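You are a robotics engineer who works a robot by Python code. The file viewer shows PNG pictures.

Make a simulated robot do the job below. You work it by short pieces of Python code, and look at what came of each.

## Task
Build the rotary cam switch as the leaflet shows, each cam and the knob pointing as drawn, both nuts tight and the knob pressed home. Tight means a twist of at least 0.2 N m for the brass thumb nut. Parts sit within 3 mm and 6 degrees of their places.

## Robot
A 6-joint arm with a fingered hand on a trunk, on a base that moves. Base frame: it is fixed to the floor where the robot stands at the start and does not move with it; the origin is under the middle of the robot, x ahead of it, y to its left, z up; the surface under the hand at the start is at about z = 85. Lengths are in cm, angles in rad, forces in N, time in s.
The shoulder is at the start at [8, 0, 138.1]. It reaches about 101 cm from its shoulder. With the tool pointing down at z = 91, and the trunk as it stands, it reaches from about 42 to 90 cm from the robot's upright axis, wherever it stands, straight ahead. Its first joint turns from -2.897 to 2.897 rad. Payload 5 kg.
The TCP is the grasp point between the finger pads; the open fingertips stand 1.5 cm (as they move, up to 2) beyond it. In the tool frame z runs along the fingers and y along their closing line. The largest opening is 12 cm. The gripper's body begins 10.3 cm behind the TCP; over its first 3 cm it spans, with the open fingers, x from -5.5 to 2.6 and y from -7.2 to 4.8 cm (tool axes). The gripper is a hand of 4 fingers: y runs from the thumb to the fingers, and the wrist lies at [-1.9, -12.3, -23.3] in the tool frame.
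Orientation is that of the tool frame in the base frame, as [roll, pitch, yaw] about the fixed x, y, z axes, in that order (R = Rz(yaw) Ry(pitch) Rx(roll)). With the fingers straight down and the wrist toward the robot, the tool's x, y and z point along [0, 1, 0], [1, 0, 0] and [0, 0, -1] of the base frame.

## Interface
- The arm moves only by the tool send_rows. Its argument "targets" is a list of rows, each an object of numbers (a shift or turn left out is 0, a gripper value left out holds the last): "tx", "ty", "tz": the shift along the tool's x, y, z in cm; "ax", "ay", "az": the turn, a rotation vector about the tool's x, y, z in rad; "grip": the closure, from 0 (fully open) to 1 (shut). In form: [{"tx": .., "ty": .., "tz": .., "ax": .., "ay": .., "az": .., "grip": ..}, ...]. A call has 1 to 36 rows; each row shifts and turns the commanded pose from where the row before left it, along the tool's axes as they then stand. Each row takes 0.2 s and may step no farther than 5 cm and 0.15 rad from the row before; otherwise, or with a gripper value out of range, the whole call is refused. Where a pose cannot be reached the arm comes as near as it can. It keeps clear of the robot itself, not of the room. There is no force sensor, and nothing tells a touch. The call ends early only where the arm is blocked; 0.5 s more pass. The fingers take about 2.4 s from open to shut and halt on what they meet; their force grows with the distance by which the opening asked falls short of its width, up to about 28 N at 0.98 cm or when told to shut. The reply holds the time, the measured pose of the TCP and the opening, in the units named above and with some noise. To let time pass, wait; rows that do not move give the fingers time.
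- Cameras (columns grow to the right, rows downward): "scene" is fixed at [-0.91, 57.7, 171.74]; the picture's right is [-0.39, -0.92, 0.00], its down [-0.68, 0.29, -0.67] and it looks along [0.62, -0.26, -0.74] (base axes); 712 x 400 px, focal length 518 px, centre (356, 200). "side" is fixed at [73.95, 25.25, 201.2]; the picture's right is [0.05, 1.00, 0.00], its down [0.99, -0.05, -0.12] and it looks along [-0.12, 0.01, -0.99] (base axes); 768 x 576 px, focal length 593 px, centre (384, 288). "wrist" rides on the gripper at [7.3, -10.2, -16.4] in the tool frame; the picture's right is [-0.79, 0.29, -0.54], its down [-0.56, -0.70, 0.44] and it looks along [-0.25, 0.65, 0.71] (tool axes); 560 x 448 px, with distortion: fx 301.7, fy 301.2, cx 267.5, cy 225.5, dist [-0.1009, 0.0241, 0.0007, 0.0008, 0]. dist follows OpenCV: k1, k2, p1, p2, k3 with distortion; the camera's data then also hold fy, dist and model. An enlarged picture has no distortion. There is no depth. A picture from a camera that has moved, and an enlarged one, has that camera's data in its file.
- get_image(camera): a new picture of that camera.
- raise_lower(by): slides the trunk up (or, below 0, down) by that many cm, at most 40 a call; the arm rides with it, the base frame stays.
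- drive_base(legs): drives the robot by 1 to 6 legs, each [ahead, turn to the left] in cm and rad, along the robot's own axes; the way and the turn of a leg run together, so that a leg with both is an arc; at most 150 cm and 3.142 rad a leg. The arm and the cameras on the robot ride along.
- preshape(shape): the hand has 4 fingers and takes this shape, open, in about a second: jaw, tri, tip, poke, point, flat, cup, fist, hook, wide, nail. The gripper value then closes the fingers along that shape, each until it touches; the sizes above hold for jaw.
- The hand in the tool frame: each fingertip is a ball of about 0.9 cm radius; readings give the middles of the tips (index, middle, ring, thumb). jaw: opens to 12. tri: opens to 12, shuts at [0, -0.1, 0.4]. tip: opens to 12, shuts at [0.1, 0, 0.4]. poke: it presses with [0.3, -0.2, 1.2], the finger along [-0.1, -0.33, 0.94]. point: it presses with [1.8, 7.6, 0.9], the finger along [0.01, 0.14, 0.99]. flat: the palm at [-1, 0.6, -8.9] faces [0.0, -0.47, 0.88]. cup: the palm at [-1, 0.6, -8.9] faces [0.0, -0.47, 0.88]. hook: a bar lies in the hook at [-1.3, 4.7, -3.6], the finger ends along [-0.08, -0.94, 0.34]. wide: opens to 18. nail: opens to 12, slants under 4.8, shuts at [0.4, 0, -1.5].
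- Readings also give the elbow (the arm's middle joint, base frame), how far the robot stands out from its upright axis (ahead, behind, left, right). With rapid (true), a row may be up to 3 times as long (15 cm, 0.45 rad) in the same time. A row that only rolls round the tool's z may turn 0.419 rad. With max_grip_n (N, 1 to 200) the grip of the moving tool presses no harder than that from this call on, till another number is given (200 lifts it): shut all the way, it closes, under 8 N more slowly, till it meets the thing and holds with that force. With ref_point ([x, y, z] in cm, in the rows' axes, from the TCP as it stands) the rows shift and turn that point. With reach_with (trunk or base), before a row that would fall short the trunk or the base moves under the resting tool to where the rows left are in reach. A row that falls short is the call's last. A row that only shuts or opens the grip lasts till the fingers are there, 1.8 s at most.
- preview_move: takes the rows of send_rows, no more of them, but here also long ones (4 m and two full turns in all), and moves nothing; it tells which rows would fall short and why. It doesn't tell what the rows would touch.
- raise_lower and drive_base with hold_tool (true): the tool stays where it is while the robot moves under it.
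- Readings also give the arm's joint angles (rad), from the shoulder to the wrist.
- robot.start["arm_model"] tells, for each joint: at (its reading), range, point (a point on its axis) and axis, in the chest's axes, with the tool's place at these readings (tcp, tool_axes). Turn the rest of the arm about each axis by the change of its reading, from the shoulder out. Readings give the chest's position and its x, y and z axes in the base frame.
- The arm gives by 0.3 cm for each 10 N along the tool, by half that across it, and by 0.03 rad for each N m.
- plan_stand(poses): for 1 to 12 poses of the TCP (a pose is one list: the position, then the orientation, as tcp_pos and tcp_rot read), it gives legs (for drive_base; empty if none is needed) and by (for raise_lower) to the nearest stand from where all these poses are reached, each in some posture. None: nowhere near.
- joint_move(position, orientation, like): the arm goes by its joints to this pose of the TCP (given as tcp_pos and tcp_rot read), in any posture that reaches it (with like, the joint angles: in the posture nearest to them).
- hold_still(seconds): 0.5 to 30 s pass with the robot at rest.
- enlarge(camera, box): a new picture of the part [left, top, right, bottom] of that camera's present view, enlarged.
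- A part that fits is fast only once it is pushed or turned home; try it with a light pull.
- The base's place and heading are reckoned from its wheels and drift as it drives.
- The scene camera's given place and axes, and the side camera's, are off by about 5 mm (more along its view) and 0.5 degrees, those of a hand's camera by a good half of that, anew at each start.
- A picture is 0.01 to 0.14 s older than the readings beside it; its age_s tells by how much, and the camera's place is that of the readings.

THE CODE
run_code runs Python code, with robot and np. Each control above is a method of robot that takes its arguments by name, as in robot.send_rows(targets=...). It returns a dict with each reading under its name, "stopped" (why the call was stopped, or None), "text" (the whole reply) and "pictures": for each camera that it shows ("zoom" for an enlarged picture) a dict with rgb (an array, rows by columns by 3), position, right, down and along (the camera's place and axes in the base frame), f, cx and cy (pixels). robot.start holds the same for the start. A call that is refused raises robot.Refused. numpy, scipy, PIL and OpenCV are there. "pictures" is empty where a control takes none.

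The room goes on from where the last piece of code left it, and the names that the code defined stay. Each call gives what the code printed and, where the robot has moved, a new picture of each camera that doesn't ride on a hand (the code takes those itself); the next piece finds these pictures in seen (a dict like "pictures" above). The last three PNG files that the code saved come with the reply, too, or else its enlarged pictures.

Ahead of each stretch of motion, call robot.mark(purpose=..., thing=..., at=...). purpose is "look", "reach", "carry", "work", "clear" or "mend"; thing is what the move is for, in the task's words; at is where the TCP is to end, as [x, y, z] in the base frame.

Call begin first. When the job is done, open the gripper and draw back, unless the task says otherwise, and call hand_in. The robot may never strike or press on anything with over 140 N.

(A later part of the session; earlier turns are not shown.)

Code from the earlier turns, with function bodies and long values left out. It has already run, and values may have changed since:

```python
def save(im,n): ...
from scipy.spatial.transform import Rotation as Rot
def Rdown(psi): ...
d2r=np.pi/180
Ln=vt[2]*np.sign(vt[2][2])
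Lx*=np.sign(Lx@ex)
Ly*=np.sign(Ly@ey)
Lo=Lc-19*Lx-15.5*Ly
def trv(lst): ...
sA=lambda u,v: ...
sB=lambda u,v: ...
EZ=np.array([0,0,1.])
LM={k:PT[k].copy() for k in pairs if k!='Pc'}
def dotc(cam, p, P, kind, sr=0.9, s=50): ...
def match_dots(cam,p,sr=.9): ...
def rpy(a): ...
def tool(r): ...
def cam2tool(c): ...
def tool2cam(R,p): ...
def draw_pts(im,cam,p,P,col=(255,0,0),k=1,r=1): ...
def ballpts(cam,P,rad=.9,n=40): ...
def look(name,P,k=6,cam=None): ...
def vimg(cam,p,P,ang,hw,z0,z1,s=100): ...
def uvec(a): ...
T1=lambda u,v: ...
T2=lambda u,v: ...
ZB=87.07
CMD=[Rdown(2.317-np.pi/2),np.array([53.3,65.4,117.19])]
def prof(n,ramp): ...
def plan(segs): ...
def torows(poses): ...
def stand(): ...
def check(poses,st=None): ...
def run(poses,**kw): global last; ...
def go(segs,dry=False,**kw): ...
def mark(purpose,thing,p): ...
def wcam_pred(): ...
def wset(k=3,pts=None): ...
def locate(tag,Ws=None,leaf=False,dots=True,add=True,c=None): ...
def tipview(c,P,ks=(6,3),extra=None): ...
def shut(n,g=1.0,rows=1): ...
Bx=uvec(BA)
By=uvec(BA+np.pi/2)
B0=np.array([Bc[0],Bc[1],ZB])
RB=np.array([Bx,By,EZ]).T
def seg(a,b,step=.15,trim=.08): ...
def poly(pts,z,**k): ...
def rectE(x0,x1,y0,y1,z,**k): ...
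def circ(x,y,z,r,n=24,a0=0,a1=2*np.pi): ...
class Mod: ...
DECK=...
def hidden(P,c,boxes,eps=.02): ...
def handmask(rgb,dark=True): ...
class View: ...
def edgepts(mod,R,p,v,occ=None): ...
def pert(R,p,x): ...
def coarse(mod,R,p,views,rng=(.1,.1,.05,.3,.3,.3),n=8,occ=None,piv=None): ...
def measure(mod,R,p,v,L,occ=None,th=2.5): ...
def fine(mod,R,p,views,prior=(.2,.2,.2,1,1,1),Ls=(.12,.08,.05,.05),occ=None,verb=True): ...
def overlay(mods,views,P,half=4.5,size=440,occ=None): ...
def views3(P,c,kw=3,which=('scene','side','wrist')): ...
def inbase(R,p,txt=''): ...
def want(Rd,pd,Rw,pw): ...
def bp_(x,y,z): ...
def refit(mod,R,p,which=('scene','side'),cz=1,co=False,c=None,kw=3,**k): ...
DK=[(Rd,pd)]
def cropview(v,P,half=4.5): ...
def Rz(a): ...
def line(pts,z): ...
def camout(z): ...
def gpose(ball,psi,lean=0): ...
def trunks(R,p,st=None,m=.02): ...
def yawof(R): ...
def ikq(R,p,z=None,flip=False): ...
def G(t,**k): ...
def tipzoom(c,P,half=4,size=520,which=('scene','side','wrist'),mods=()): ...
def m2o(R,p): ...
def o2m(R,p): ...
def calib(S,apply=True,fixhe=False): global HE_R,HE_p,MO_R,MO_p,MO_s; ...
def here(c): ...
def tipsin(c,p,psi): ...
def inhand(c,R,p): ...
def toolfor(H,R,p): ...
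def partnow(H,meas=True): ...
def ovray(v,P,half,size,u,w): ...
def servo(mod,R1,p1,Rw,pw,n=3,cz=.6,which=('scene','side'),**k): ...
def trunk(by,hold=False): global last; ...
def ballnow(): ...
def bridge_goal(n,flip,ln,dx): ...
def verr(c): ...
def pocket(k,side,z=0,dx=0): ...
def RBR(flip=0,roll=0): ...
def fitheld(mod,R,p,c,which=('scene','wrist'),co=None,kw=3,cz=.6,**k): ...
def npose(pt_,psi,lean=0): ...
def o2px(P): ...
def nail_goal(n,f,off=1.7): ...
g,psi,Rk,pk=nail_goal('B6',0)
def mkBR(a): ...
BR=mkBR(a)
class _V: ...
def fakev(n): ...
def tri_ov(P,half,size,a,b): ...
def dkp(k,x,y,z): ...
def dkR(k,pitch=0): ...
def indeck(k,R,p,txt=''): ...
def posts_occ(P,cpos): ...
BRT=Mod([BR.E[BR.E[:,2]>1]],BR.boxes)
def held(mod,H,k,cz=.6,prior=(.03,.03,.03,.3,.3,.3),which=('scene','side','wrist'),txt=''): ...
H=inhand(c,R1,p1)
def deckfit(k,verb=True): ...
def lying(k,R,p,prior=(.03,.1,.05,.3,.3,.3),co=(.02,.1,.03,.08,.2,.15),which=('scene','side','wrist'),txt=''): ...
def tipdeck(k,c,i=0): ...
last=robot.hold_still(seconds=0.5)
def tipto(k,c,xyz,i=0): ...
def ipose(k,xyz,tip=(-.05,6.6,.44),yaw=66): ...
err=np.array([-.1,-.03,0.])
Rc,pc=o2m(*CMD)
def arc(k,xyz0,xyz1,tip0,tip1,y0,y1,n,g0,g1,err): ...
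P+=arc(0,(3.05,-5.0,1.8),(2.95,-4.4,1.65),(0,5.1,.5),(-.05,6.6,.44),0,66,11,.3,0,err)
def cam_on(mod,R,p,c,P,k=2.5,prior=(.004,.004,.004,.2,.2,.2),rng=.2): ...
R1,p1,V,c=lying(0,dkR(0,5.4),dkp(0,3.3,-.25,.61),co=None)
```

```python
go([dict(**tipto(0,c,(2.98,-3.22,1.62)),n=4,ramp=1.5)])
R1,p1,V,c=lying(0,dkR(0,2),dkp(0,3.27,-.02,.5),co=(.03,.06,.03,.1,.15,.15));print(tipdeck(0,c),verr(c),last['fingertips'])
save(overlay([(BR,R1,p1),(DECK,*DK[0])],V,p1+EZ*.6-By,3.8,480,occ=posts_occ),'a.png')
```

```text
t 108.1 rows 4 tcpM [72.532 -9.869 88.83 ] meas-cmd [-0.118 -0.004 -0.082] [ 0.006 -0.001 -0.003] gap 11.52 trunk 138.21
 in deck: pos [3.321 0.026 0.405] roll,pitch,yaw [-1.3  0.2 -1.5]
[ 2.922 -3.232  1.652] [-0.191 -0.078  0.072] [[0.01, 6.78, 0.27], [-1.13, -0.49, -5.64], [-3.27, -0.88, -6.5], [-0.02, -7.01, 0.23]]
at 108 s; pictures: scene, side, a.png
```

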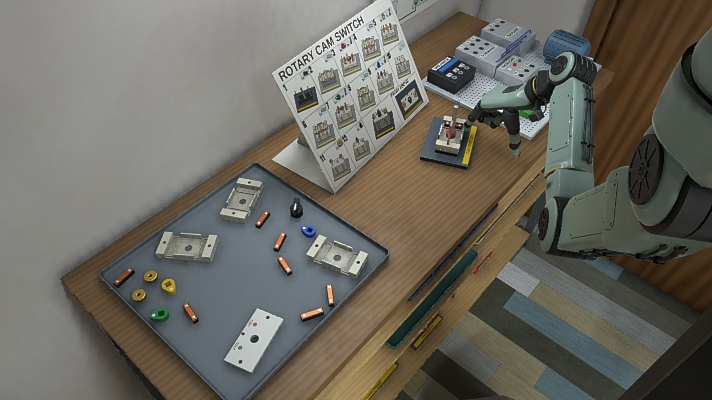

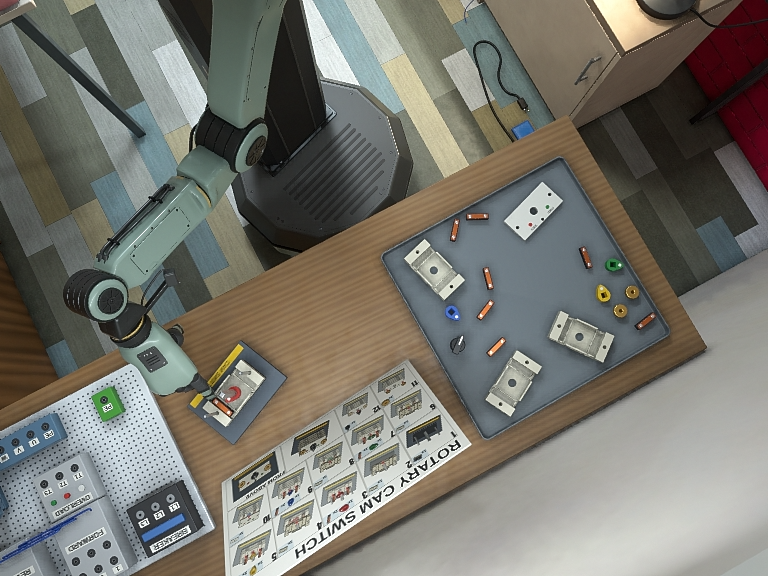

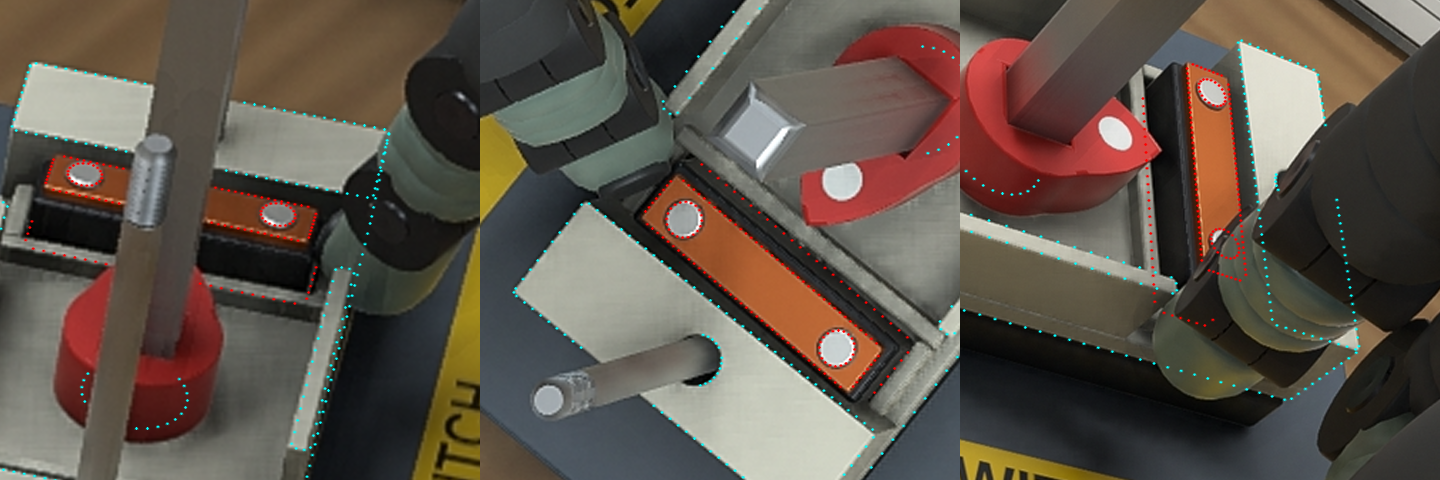

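```python
NM=np.array([.3,0,-.45])
def nverr(c):
    Rt,pt=cam2tool(c);return pt-o2m(*CMD)[1]
def clearance(P,pts=((0,6.8,.5),(0,-7,.5),(0,0,.5),(-3.3,0,-4),(0,3,.5),(0,-3,.5))):
    # lowest hand point over the posts
    m=99
    for R,p,g in P:
        Rm,pm=o2m(R,p);w=max(1.5,1+6*(1-g))
        for t in [(0,w,.5),(0,-w,.5),(0,0,-3.5),(-3.3,0,-4.5),(-1.2,3,-3.7)]:
            q=RB.T@(pm+Rm@np.array(t)-B0)
            for x,h,r_ in[(-4.7,9.0,.3),(0,9.73,.7),(4.7,9.0,.3)]:
                m=min(m,np.hypot(max(np.hypot(q[0]-x,q[1])-r_,0),max(q[2]-h,0))-1.1)
    return round(m,2)
def to_bridge(n,f,pre,off=1.95,zt=None):
    global gB,psi,Rk,pk,cur
    gB,psi,Rk,pk=nail_goal(n,f,off);cur=n
    segs=pre+[G(npose(gB+EZ*(zt or 9),psi),g=.81,ramp=4,ov=pre[-1].pop('nov',2) if pre else 0),G(npose(gB+EZ*2.0,psi),ov=4,v=2.5)]
    P=go(segs,dry=True);print('post clearance',clearance(P));return segs
Rc,pc=o2m(*CMD);mark('clear','contact bridge',pc-By*2)
pre=[dict(R=Rc,p=pc-By*2.5,n=3,ramp=1),dict(R=Rc,p=pc-By*2.5+EZ*9.5,ov=1,v=3,ramp=2,nov=3)]
segs=to_bridge('B3',1,pre,zt=12)
```

```text
rows 27 margin,elbow (np.float64(0.028604340508623816), np.float64(101.6051142543997)) max step 3.9802075798779364 0.0863544254838805
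post clearance 0.54
at 108 s; pictures: none, as the robot has not moved
```

```python
mark('reach','contact bridge',gB)
go(segs);print(last['fingertips'])
def pre_bridge():
    global c
    c=locate(cur+'pre');t=tipsin(c,pk,psi);print('err',nverr(c))
    save(tipzoom(c,gB+EZ*2,mods=[(BR,Rk,pk)],half=5,size=480,which=('side','wrist')),'a.png')
pre_bridge()
```

```text
t 113.8 rows 27 tcpM [61.177 47.329 86.645] meas-cmd [0.146 0.123 0.005] [ 0.002 -0.004 -0.002] gap 2.33 trunk 138.21
[[0.38, 2.04, -1.45], [-1.01, -0.45, -5.52], [-3.25, -0.85, -6.59], [0.28, -2.18, -1.58]]
B3pre 13 err px 0.15 tool(vision)-cmd [0.079 0.254 0.147] [-0.001 -0.001 -0.005]
tips rel [-2.001  2.279  3.145 -2.082 -1.941  3.278]
err [0.079 0.254 0.147]
at 114 s; pictures: scene, side, a.png
```

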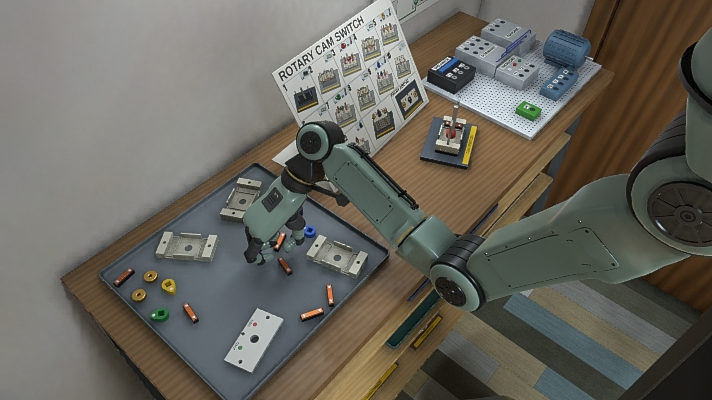

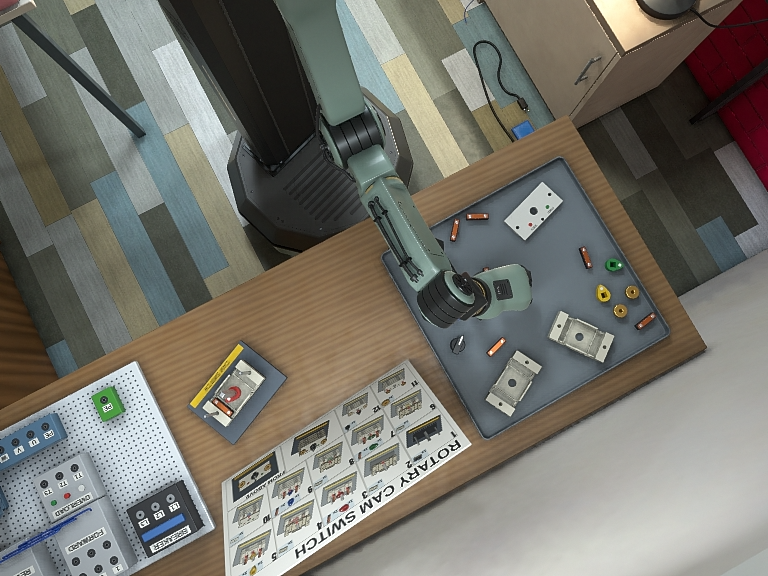

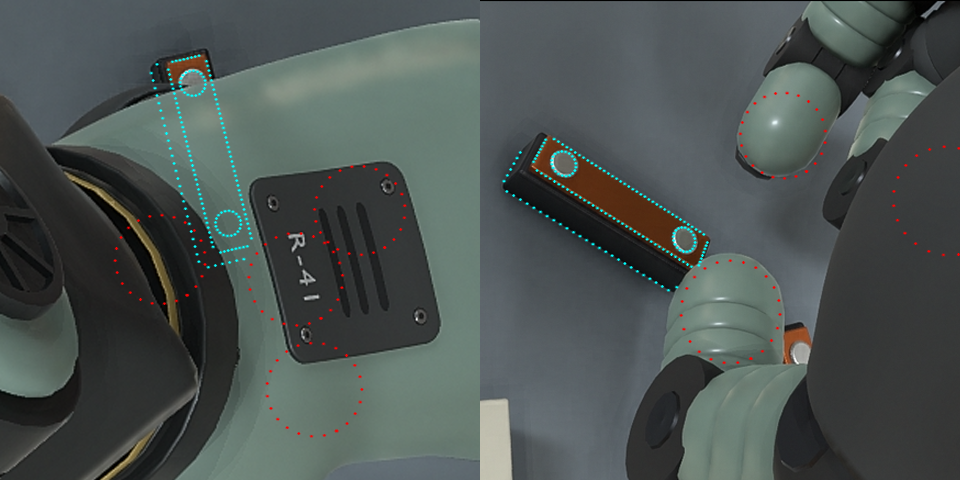

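```python
def grab_bridge(lift=1.5):
    global c,H,R1,p1
    err=nverr(c);Rg,pg=npose(gB-EZ*.03,psi)
    go([dict(R=Rg,p=pg-err,v=1.0,ramp=2)])
    r=shut(5);print(r['fingertips'])
    for k in(cur+'a',cur+'b'):LM.pop(k,None)
    Rc,pc=o2m(*CMD);r=go([dict(R=Rc,p=pc+EZ*lift,n=3,ramp=1)]);print(r['fingertips'])
    c=locate(cur+'lift',add=False)
    R1,p1,V=fitheld(BR,Rz(.04)@Rk,pk+EZ*lift-uvec(psi)*.2,c,which=('wrist',),kw=4,co=(.05,.05,.06,.15,.15,.1),prior=(.05,.05,.1,.3,.3,.1))
    H=inhand(c,R1,p1);print(p1-pk,Rot.from_matrix(Rk.T@R1).as_rotvec()/d2r,'H',H[1],Rot.from_matrix(H[0]@np.diag([1,-1,-1])).as_rotvec()/d2r)
    save(overlay([(BR,R1,p1)],V,p1+EZ*.6,3.2,420),'a.png')
print('previous H',H[1])
grab_bridge()
```

```text
previous H [ 1.918 -0.302 -0.442]
t 115.2 rows 5 tcpM [61.011 47.111 84.481] meas-cmd [0.06  0.16  0.017] [ 0.002 -0.004 -0.002] gap 2.33 trunk 138.21
t 116.5 rows 1 tcpM [61.031 47.101 84.501] meas-cmd [0.08  0.15  0.037] [ 0.002 -0.004 -0.004] gap 0.77 trunk 138.21
[[0.66, 1.15, -1.54], [-1.13, -0.52, -5.93], [-3.36, -0.77, -6.89], [0.29, -1.58, -1.73]]
t 117.5 rows 3 tcpM [61.079 47.158 85.994] meas-cmd [0.129 0.207 0.03 ] [ 0.002 -0.004 -0.004] gap 0.55 trunk 138.21
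[[0.6, 1.06, -1.43], [-1.06, -0.4, -6.78], [-3.3, -0.5, -7.52], [0.29, -1.58, -1.73]]
B3lift 11 err px 0.18 tool(vision)-cmd [0.132 0.186 0.12 ] [ 0.001 -0.003 -0.006]
fit n [134] med 0.22 sd [0.006 0.008 0.005 0.012 0.024 0.034]
[ 0.158 -0.454  1.415] [1.247 2.729 3.036] H [ 2.211 -0.412 -0.429] [ 1.264 -2.561 -3.37 ]
at 118 s; pictures: scene, side, a.png
```

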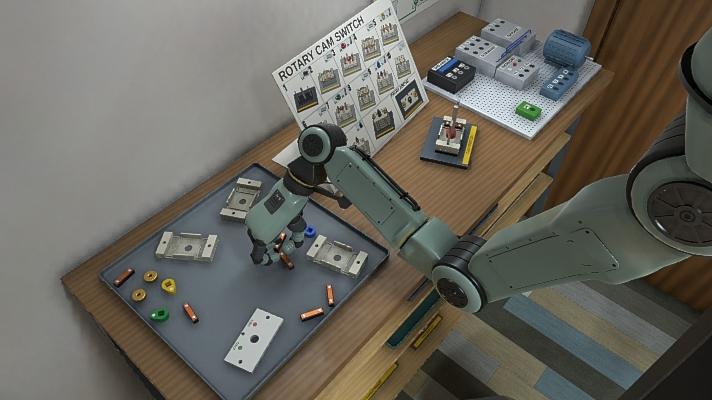

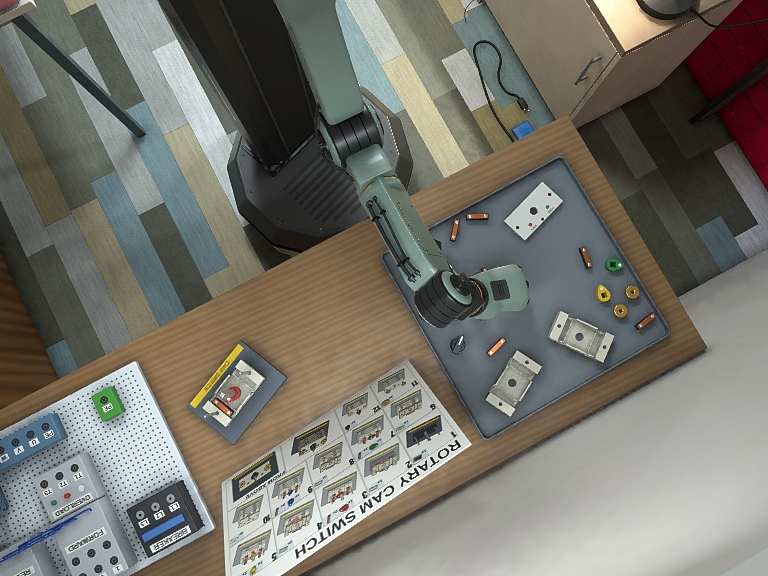

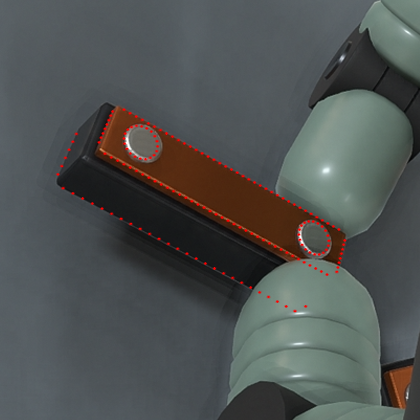

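```python
def carry_bridge(k,sd,dry=False):
    global R1,p1,V,c,H
    th=toolfor(H,dkR(k,7),dkp(k,sd*3.2,-2.4,2.45))
    Rc,pc=o2m(*CMD);mark('carry','contact bridge',th[1]-EZ*1.7);top=th[1].copy();top[2]=ZB+10.7
    segs=[dict(R=Rc,p=pc+EZ*4.2,v=1.4,ramp=2),dict(R=th[0],p=[top[0],top[1],pc[2]+4.2],ov=3,ramp=4)]
    n=len(plan(segs[1:]));segs+=[dict(R=th[0],p=top,ov=n-2,n=n-10),G(th,ov=2,v=2,ramp=3)]
    P=go(segs,dry=True);print('clear',clearance(P),[(RB.T@(o2m(R,p)[1]+R@H[1]-B0)).round(1).tolist() for R,p,g in P[-14::2]])
    if dry:return
    go(segs);print(last['fingertips'])
    R1,p1,V,c=held(BR,H,k,prior=(.04,.06,.04,.3,.3,.3));H=inhand(c,R1,p1)
    save(overlay([(BR,R1,p1),(DECK,*DK[k])],V,p1+EZ*.6,3.2,450,occ=posts_occ),'a.png')
carry_bridge(0,-1,dry=True)
```

```text
rows 33 margin,elbow (np.float64(0.2393018595938914), np.float64(99.41498049408114)) max step 2.575974000985726 0.11929483397175274
clear 0.74 [[-14.5, 4.3, 11.0], [-10.0, 1.7, 11.0], [-5.7, -0.9, 10.9], [-3.4, -2.3, 10.7], [-3.1, -2.4, 8.4], [-3.1, -2.4, 5.0], [-3.1, -2.4, 2.7]]
at 118 s; pictures: none, as the robot has not moved
```

```python
carry_bridge(0,-1)
```

```text
rows 33 margin,elbow (np.float64(0.2393018595938914), np.float64(99.41498049408114)) max step 2.575974000985726 0.11929483397175274
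clear 0.74 [[-14.5, 4.3, 11.0], [-10.0, 1.7, 11.0], [-5.7, -0.9, 10.9], [-3.4, -2.3, 10.7], [-3.1, -2.4, 8.4], [-3.1, -2.4, 5.0], [-3.1, -2.4, 2.7]]
t 124.5 rows 33 tcpM [73.232 -4.218 89.073] meas-cmd [ 0.067  0.068 -0.192] [ 0.002 -0.003 -0.002] gap 0.64 trunk 138.21
[[0.51, 1.03, -1.51], [-1.08, -0.3, -6.82], [-3.3, -0.5, -7.52], [0.33, -1.64, -1.7]]
 in deck: pos [-3.144 -2.442  2.658] roll,pitch,yaw [-4.8  6.6 -1.4]
  verr [-0.122 -0.056  0.099] slip [ 0.077  0.118 -0.113] [-4.763 -0.387 -1.647]
at 125 s; pictures: scene, side, a.png
```

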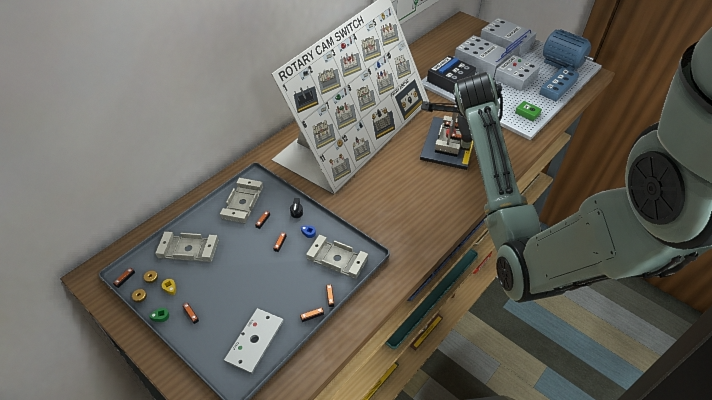

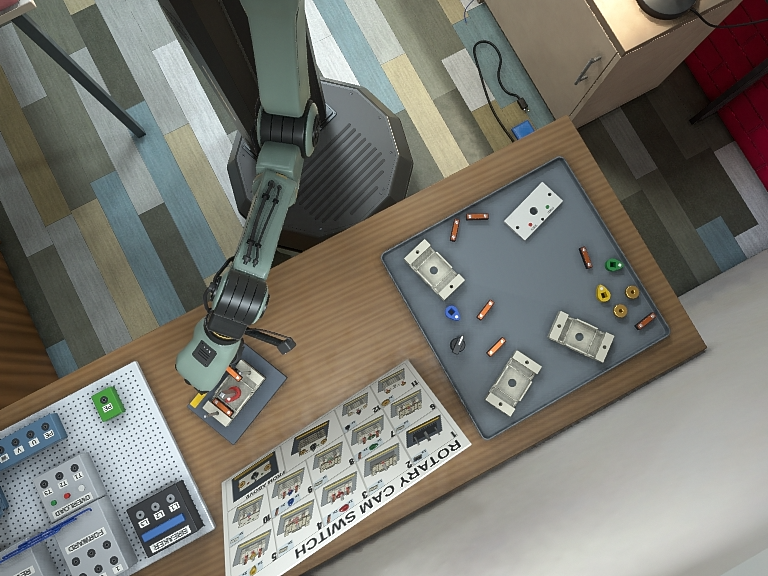

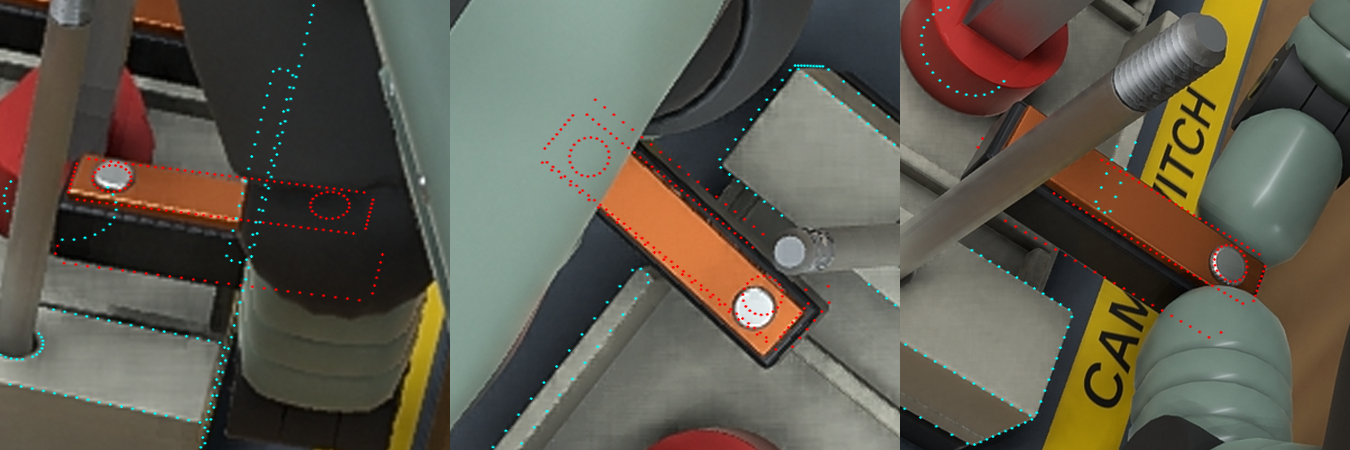

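```python
def held(mod,H,k,cz=.6,prior=(.06,.06,.06,.3,.3,.3),which=('scene','side','wrist'),txt='',co=(.05,.05,.06,.15,.15,.15),top=None):
    c=cam_on(DECK,*DK[k],wcam_pred(),dkp(k,0,0,1));Rt,pt=cam2tool(c);R,p=Rt@H[0],pt+Rt@H[1]
    V=views3(p+EZ*cz,c,4,which);top=top or (BRT if mod is BR else mod)
    if co:R,p=coarse(top,R,p,V,rng=co,n=10,occ=posts_occ)
    R,p=fine(top,R,p,V,prior=prior,Ls=(.1,.06,.04),occ=posts_occ,verb=False)
    R,p=fine(mod,R,p,V,prior=prior,Ls=(.06,.04,.04),occ=posts_occ,verb=False)
    indeck(k,R,p,txt);print('  verr',verr(c),'slip',inhand(c,R,p)[1]-H[1],Rot.from_matrix(H[0].T@inhand(c,R,p)[0]).as_rotvec()/d2r);return R,p,V,c
R1,p1,V,c=held(BR,H,0);H=inhand(c,R1,p1);print(H[1])
save(overlay([(BR,R1,p1),(DECK,*DK[0])],V,p1+EZ*.6,3.2,450,occ=posts_occ),'a.png')
```

```text
in deck: pos [-3.094 -2.474  2.563] roll,pitch,yaw [-2.3  7.9 -5.7]
  verr [-0.122 -0.056  0.1  ] slip [-0.022  0.049  0.098] [ 3.101  1.616 -4.177]
[ 2.266 -0.245 -0.444]
at 125 s; pictures: a.png
```

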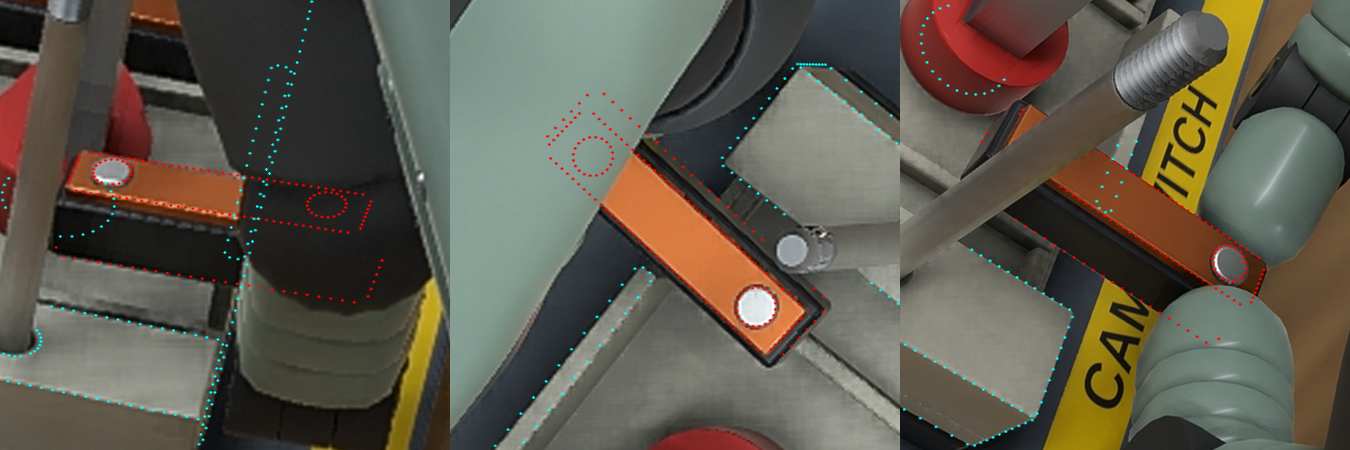

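```python
def lower_bridge(k,sd):
    global R1,p1,V,c,H
    go([dict(**want(R1,p1,dkR(k,7.5),dkp(k,sd*3.19,-2.4,2.15)),n=2),dict(**want(R1,p1,dkR(k,7.5),dkp(k,sd*3.19,-2.35,1.55)),n=2,ov=0),dict(**want(R1,p1,dkR(k,7.5),dkp(k,sd*3.27,-2.25,1.17)),n=2,ov=1)])
    R1,p1,V,c=held(BR,H,k,co=(.03,.03,.03,.1,.1,.1));H=inhand(c,R1,p1)
    save(overlay([(BR,R1,p1),(DECK,*DK[k])],V,p1+EZ*.6,3.2,450,occ=posts_occ),'a.png')
lower_bridge(0,-1)
```

```text
t 125.9 rows 5 tcpM [73.39  -4.042 87.62 ] meas-cmd [ 0.05   0.059 -0.219] [ 0.006 -0.006 -0.005] gap 0.64 trunk 138.21
 in deck: pos [-3.288 -2.259  1.08 ] roll,pitch,yaw [-0.9  6.  -0.1]
  verr [-0.158 -0.079 -0.034] slip [ 0.032  0.008 -0.023] [-0.797 -0.949  0.031]
at 126 s; pictures: scene, side, a.png
```

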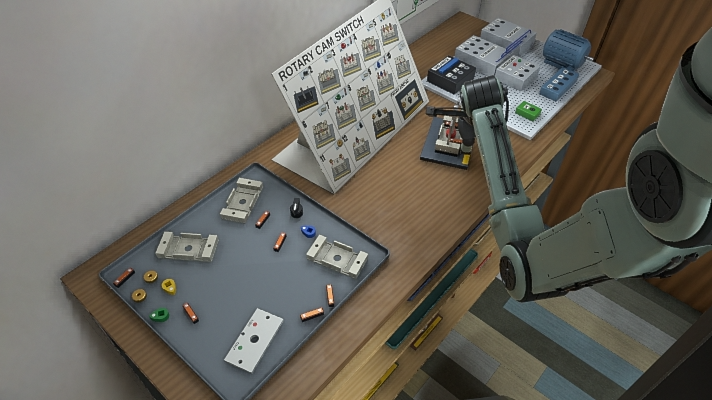

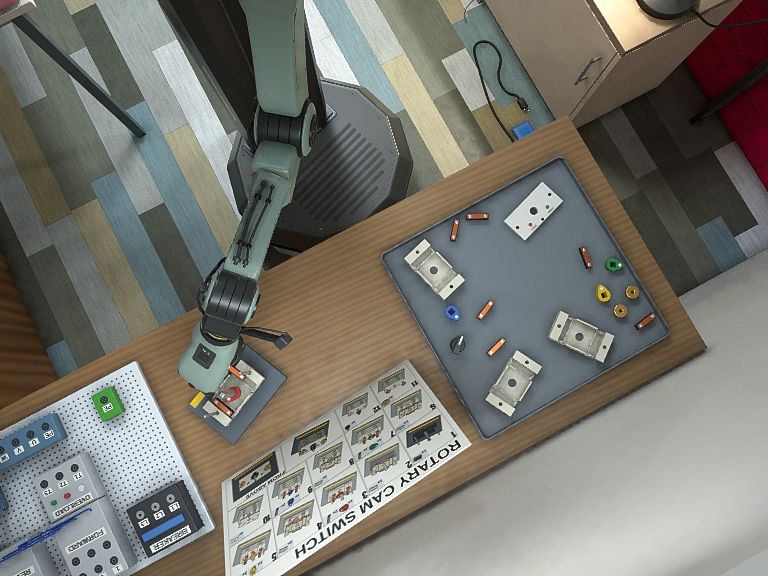

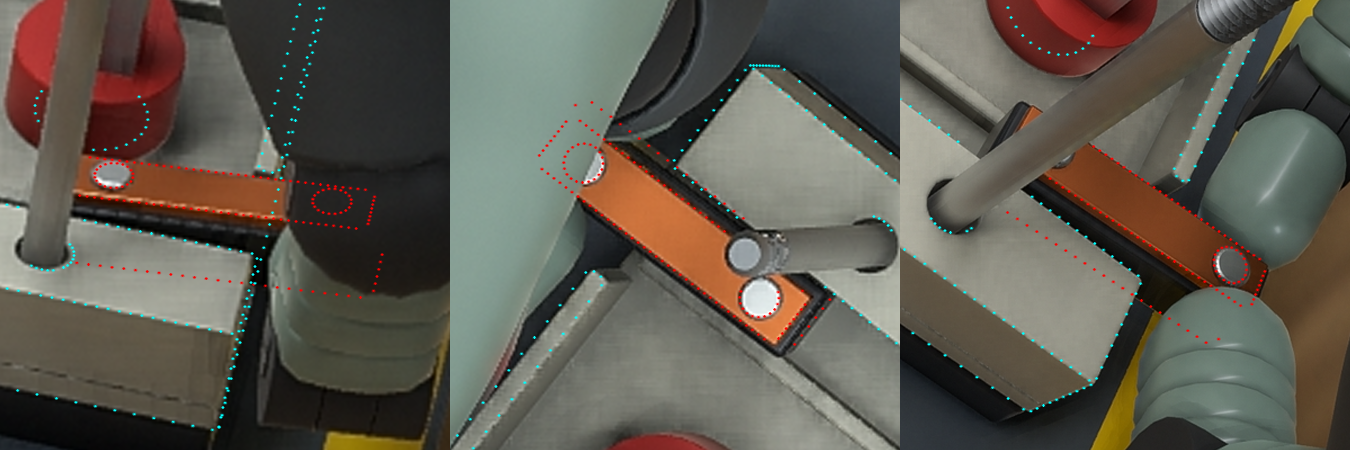

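```python
def lay_bridge(k,sd,yc=-2.08):
    global R1,p1,V,c
    deckfit(k);indeck(k,R1,p1)
    go([dict(**want(R1,p1,dkR(k,7),dkp(k,sd*3.275,yc,.79)),n=2)])
    mark('clear','contact bridge',o2m(*CMD)[1]-By*2)
    run([(CMD[0],CMD[1],.82)],max_grip_n=20)
    deckfit(k)
    R1,p1,V,c=lying(k,dkR(k,8),dkp(k,sd*3.27,yc,.78),co=(.03,.06,.03,.1,.15,.1))
    save(overlay([(BR,R1,p1),(DECK,*DK[k])],V,p1+EZ*.6,3.2,420,occ=posts_occ),'a.png')
ITIP=np.array([.01,6.78,.27])
def prepush(k,sd,yaw=66):
    global R1,p1,V,c
    err=nverr(c);Rc,pc=o2m(*CMD);x=2.98 if sd>0 else -3.1
    t1=ipose(k,(x,-5.95,1.7),ITIP,yaw);mark('reach','contact bridge',t1[1])
    segs=[dict(R=Rc,p=pc-By*2.4+EZ*.5,n=3,ramp=1),dict(R=Rc,p=pc-By*3.4+EZ*1.9,n=3,ov=1),dict(R=t1[0],p=t1[1]-err,ov=3,n=12,ramp=2.5),dict(g=0,ov=11,n=8,ramp=1)]
    P=plan(segs)
    # index tip track, assuming the slowest and the fastest opening
    for w in(lambda g:2.1,lambda g:2.1+4.7*(1-g/.82)):
        print([(Rz(yawof(DK[k][0])).T@(o2m(R,p)[1]+o2m(R,p)[0]@np.array([0,w(g),0])-DK[k][1])).round(1)[1] for R,p,g in P])
    go(segs);print(last['fingertips'])
    R1,p1,V,c=lying(k,R1,p1,co=(.02,.03,.02,.05,.1,.05));print(tipdeck(k,c),nverr(c))
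lay_bridge(0,-1)
```

```text
deck in base frame: pos [ 0.008  0.04  -0.003] rpy deg [-0.08 -0.02  0.53]
 in deck: pos [-3.274 -2.312  1.075] roll,pitch,yaw [-0.9  6.   0.3]
t 126.8 rows 2 tcpM [73.45  -4.011 87.5  ] meas-cmd [-0.022 -0.091 -0.087] [0.004 0.002 0.   ] gap 0.65 trunk 138.21
t 128.3 rows 1 tcpM [73.45  -4.021 87.49 ] meas-cmd [-0.022 -0.101 -0.097] [0.004 0.003 0.001] gap 2.34 trunk 138.21
deck in base frame: pos [ 0.014  0.073 -0.002] rpy deg [-0.07 -0.04  0.09]
 in deck: pos [-3.27  -2.111  0.779] roll,pitch,yaw [-0.3  9.7  1.5]
at 128 s; pictures: scene, side, a.png
```

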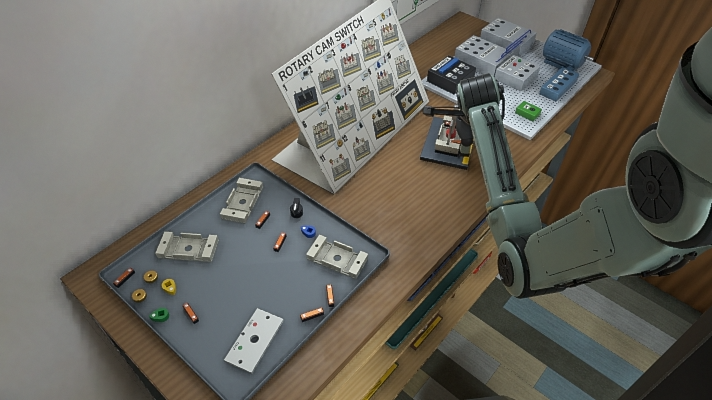

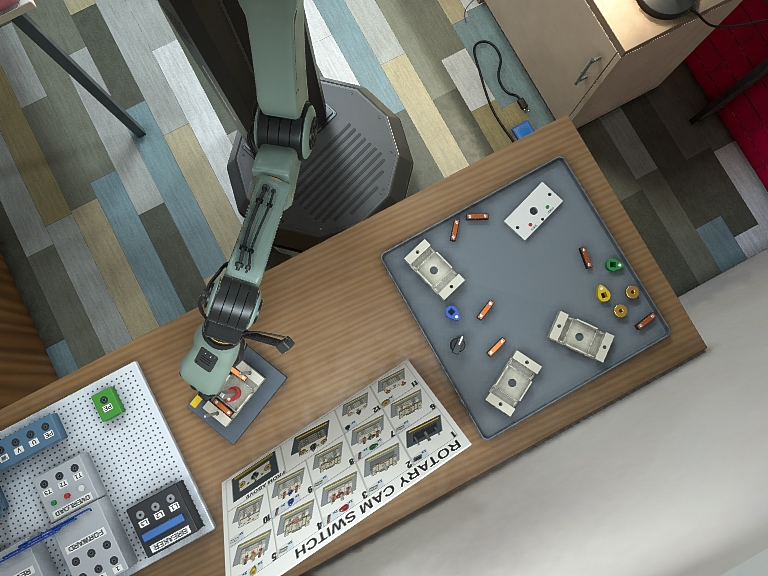

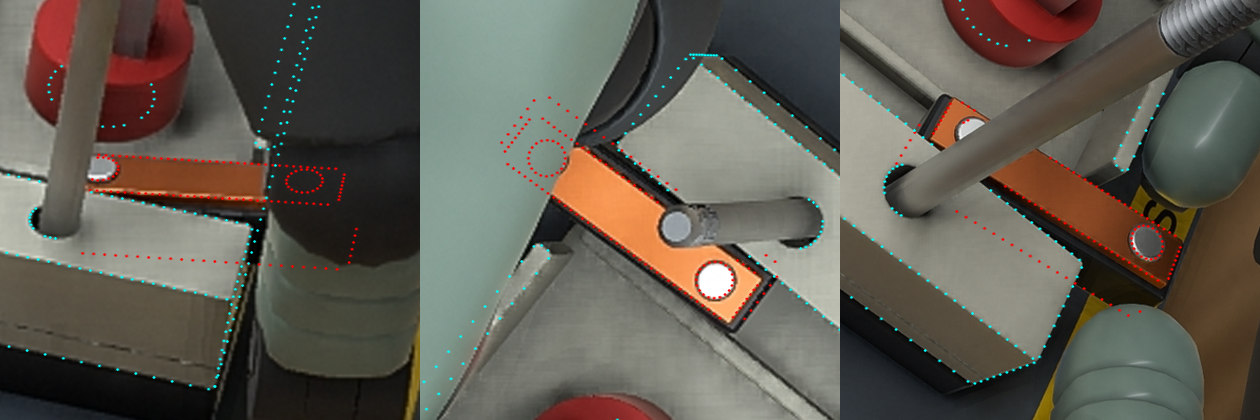

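```python
prepush(0,-1)
def push_home(k,sd):
    global R1,p1,V,c
    x=2.98 if sd>0 else -3.1
    mark('work','contact bridge',tipto(k,c,(x,-3.2,1.6))['p'])
    go([dict(**tipto(k,c,(x+sd*.12,-5.3,1.85)),n=2),dict(**tipto(k,c,(x+sd*.05,-3.9,1.72)),n=4,ramp=1,ov=1),dict(**tipto(k,c,(x,-3.21,1.6)),n=3,ramp=1,ov=1)])
    deckfit(k)
    R1,p1,V,c=lying(k,dkR(k,1),dkp(k,sd*3.27,-.02,.45),co=(.03,.06,.03,.1,.2,.15));print(tipdeck(k,c),nverr(c),last['fingertips'][0])
    save(overlay([(BR,R1,p1),(DECK,*DK[k])],V,p1+EZ*.6-By*.5,3.6,420,occ=posts_occ),'a.png')
q=tipdeck(0,c);qb=indeck(0,R1,p1)[0]
if abs(qb[0]+3.27)<.12 and q[1]<-5.4: push_home(0,-1)
```

```text
[np.float64(-4.8), np.float64(-6.0), np.float64(-6.9), np.float64(-7.5), np.float64(-8.0), np.float64(-8.2), np.float64(-8.4), np.float64(-8.7), np.float64(-8.9), np.float64(-9.2), np.float64(-9.5), np.float64(-9.8), np.float64(-10.0), np.float64(-10.1)]
[np.float64(-4.8), np.float64(-6.0), np.float64(-6.9), np.float64(-7.5), np.float64(-7.7), np.float64(-7.6), np.float64(-7.3), np.float64(-7.0), np.float64(-6.5), np.float64(-6.0), np.float64(-5.7), np.float64(-5.7), np.float64(-5.8), np.float64(-5.8)]
t 131.6 rows 14 tcpM [66.169 -7.806 88.781] meas-cmd [-0.089  0.098 -0.238] [ 0.006  0.002 -0.003] gap 11.12 trunk 138.21
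[[0.07, 6.59, 0.42], [-1.1, -0.4, -5.48], [-3.3, -0.89, -6.4], [0.0, -6.69, 0.28]]
 in deck: pos [-3.261 -2.083  0.782] roll,pitch,yaw [-0.8  9.4  1.7]
[-3.258 -6.132  1.556] [-0.249  0.016  0.045]
 in deck: pos [-3.261 -2.083  0.782] roll,pitch,yaw [-0.8  9.4  1.7]
t 133.7 rows 7 tcpM [68.214 -5.773 88.937] meas-cmd [-0.077  0.026 -0.127] [ 0.003  0.004 -0.004] gap 11.38 trunk 138.21
deck in base frame: pos [ 0.014  0.077 -0.005] rpy deg [-0.01  0.    0.09]
 in deck: pos [-3.265 -0.112  0.608] roll,pitch,yaw [-0.3  5.1  1.4]
[-3.044 -3.273  1.68 ] [-0.188 -0.026  0.072] [0.05, 6.52, 0.39]
at 134 s; pictures: scene, side, a.png
```

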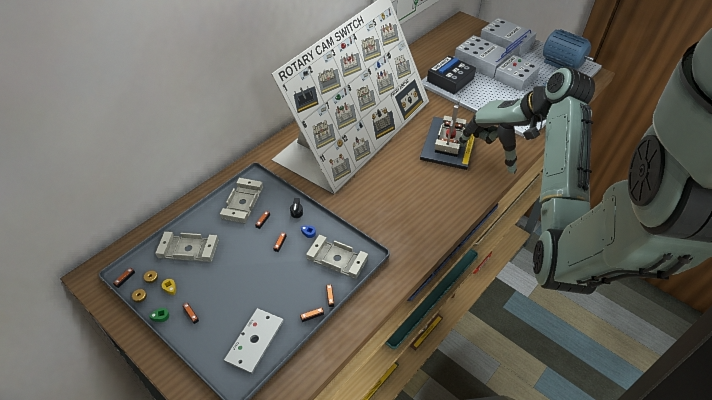

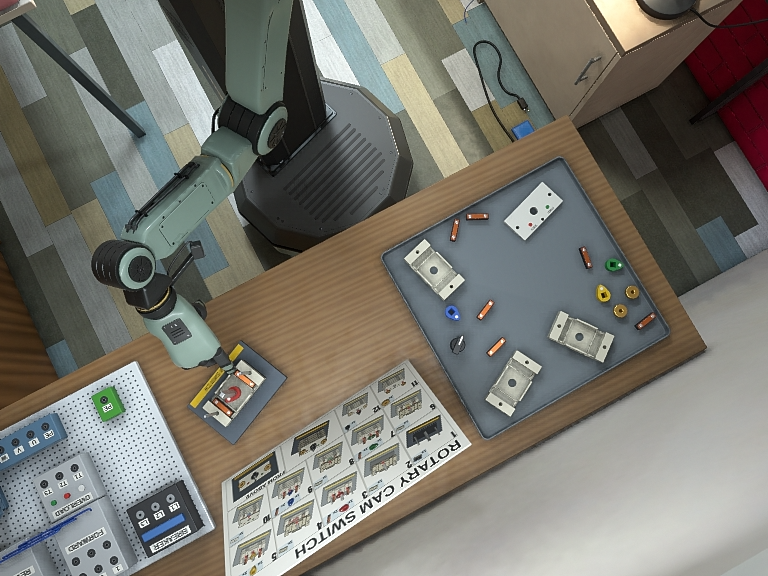

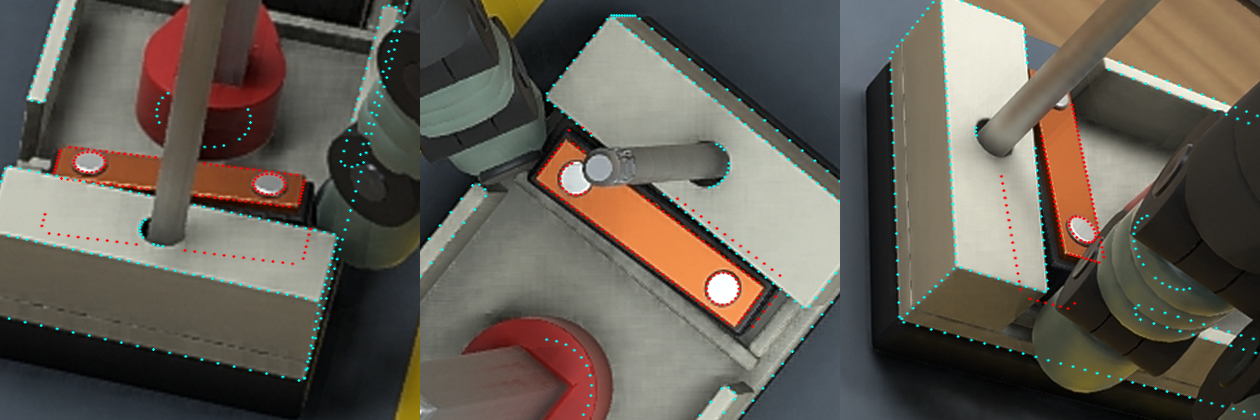

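```python
def push_more(k,sd,d):
    global R1,p1,V,c
    Rc,pc=o2m(*CMD);go([dict(R=Rc,p=pc+By*d-EZ*.05,n=1)])
    R1,p1,V,c=lying(k,dkR(k,1),dkp(k,sd*3.27,.02,.42),co=(.03,.06,.03,.1,.2,.15));print(tipdeck(k,c),nverr(c),last['fingertips'][0])
    save(overlay([(BR,R1,p1),(DECK,*DK[k])],V,p1+EZ*.6-By*.5,3.6,360,occ=posts_occ),'a.png')
push_more(0,-1,.15)
```

```text
t 134.5 rows 1 tcpM [68.065 -5.855 88.807] meas-cmd [-0.327 -0.165 -0.206] [ 0.004  0.005 -0.007] gap 11.61 trunk 138.21
 in deck: pos [-3.244 -0.082  0.606] roll,pitch,yaw [-0.9  5.2  1.4]
[-3.068 -3.31   1.619] [-0.347 -0.11   0.082] [0.05, 6.52, 0.39]
at 135 s; pictures: scene, side, a.png
```

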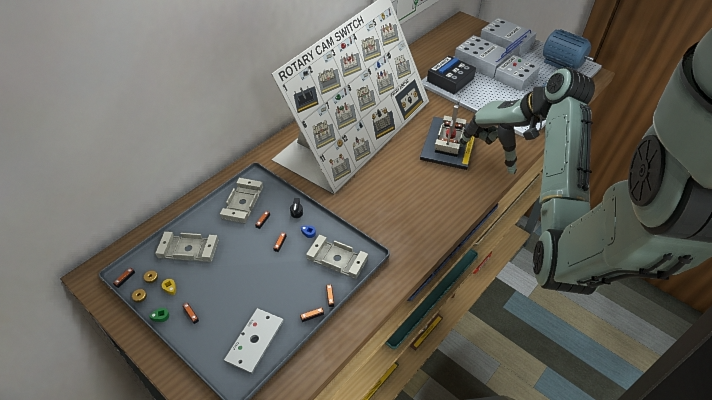

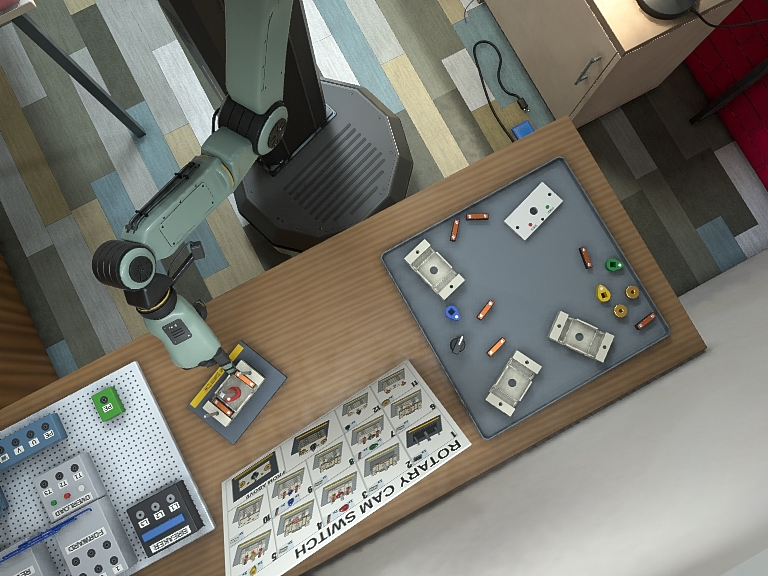

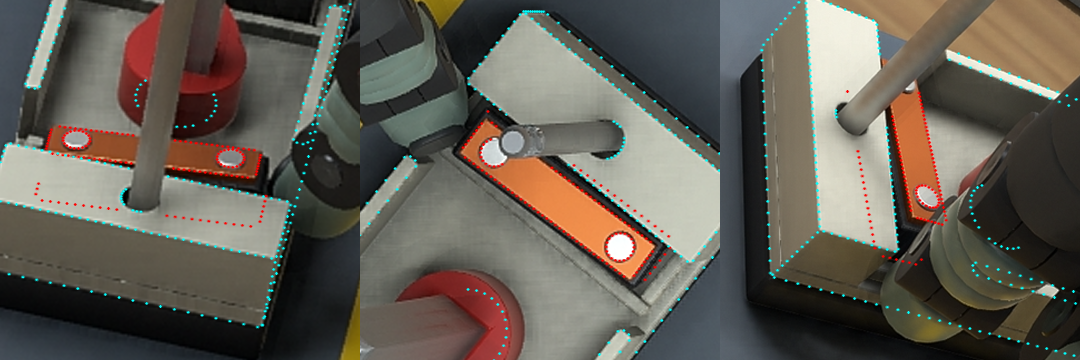

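```python
Rc,pc=o2m(*CMD);mark('mend','contact bridge',pc)
go([dict(R=Rc,p=pc-By*.3-Bx*.05,n=1),dict(R=Rc,p=pc-By*.3-Bx*.17,n=1),dict(R=Rc,p=pc-Bx*.17,n=2)])
R1,p1,V,c=lying(0,dkR(0,1),dkp(0,-3.27,.02,.42),co=(.03,.06,.03,.1,.2,.15));print(tipdeck(0,c),nverr(c),last['fingertips'][0])
save(overlay([(BR,R1,p1),(DECK,*DK[0])],V,p1+EZ*.6-By*2,2.6,480,occ=posts_occ),'a.png')
```

```text
t 135.8 rows 4 tcpM [68.013 -5.776 88.887] meas-cmd [-0.251 -0.198 -0.126] [ 0.004  0.005 -0.01 ] gap 11.82 trunk 138.21
 in deck: pos [-3.276  0.055  0.546] roll,pitch,yaw [-1.1  3.7 -0. ]
[-3.007 -3.263  1.754] [-0.408 -0.17   0.114] [-0.1, 6.74, 0.28]
at 136 s; pictures: scene, side, a.png
```

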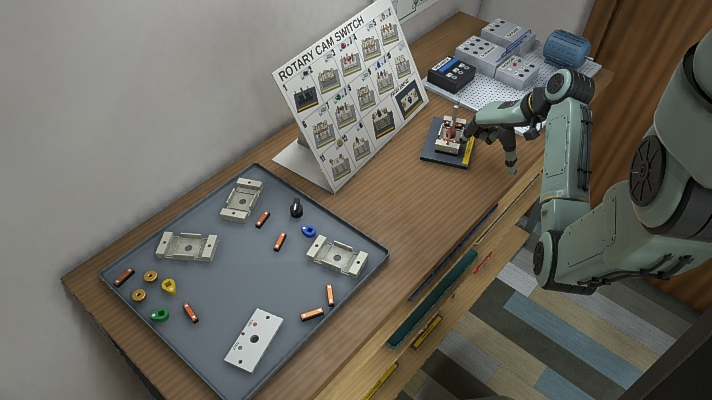

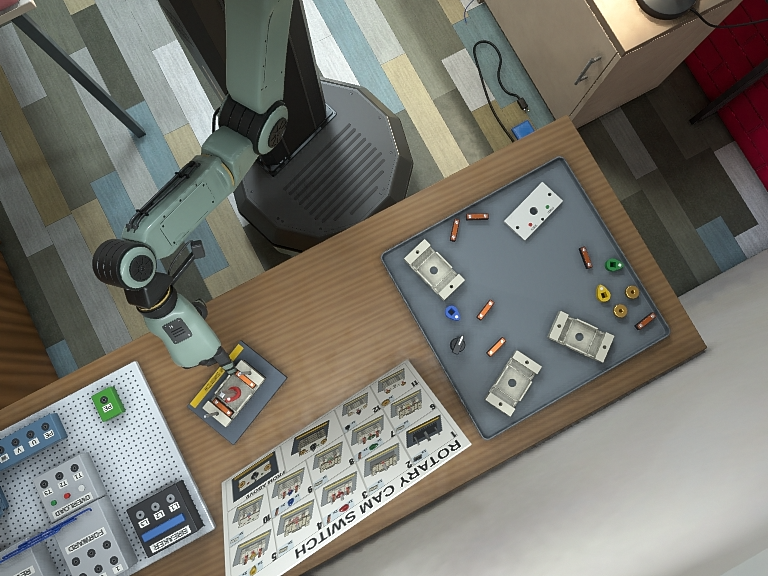

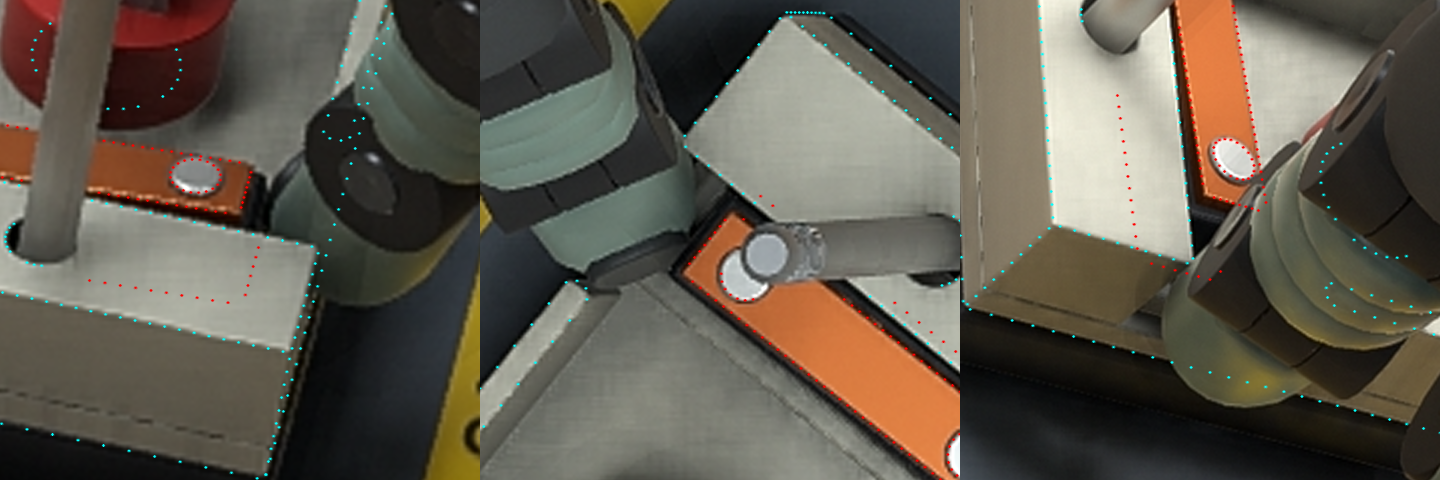

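```python
LTL=Lo+Lx*1.2+Ly*2.0
def leafclear(P,deck=False):
    m=99
    for R,p,g in P:
        Rm,pm=o2m(R,p);w=max(1.5,1+6*(1-g))
        S=[(0,w,.5,1.3),(0,-w,.5,1.3),(.5,max(w,4.5),-4,1.4),(-1.4,max(w,4.5),-4,1.4),(.9,3.4,-9.3,1.8),(-3.8,3.4,-9,1.8),(-1.5,0,-12,4.5),(-1.5,-5,-15,5),(-1.9,-12.3,-23.3,7),(7.3,-10.2,-16.4,2.8),(0,-5,-5,2)]
        if deck:S+=[(a,b,1,1) for a in(-6,5.6) for b in(-2.8,2.8)]
        S=np.array(S,float);Q=pm+S[:,:3]@Rm.T-LTL;u=Q@Lx;v=Q@Ly;d=Q@Ln
        m=min(m,(np.sqrt((u-np.clip(u,0,42))**2+(v-np.clip(v,0,30))**2+d**2)-S[:,3]).min())
    return round(m,1)
print(LTL,LTL+Ly*29.7)
Rc,pc=o2m(*CMD);mark('clear','contact bridge',pc-By*2.5+EZ*10)
go([dict(R=Rc,p=pc-By*2.5,n=3,ramp=1),dict(R=Rc,p=pc-By*2.5+EZ*10-Bx*4,ov=1,v=3,ramp=2)])
V=views3(dkp(0,0,0,1),None,3,('scene','side'))
def verify(k,cam_=None):
    deckfit(k);V=views3(dkp(k,0,0,1),None,3,('scene','side'));mods=[]
    for sd in(-1,1):
        R,p=coarse(BRT,dkR(k),dkp(k,sd*3.27,0,.41),V,rng=(.03,.03,.02,.08,.08,.1),n=5,occ=posts_occ);R,p=fine(BRT,R,p,V,prior=(.05,.05,.05,.3,.3,.3),Ls=(.08,.05,.04),occ=posts_occ,verb=False);indeck(k,R,p);mods.append((BRT,R,p))
    save(overlay(mods,V,dkp(k,0,0,1),6.5,480),'a.png')
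verify(0)
```

```text
[ 86.735  37.808 111.481] [73.966 30.21  85.765]
t 137.8 rows 8 tcpM [63.497 -4.86  98.656] meas-cmd [-0.106 -0.022 -0.357] [ 0.006  0.001 -0.004] gap 11.49 trunk 138.06
deck in base frame: pos [ 0.069  0.008 -0.005] rpy deg [0.   0.01 0.96]
 in deck: pos [-3.424  0.033  0.447] roll,pitch,yaw [4.  0.  0.1]
 in deck: pos [3.335 0.034 0.401] roll,pitch,yaw [-1.8  0.2 -1.2]
at 138 s; pictures: scene, side, a.png
```

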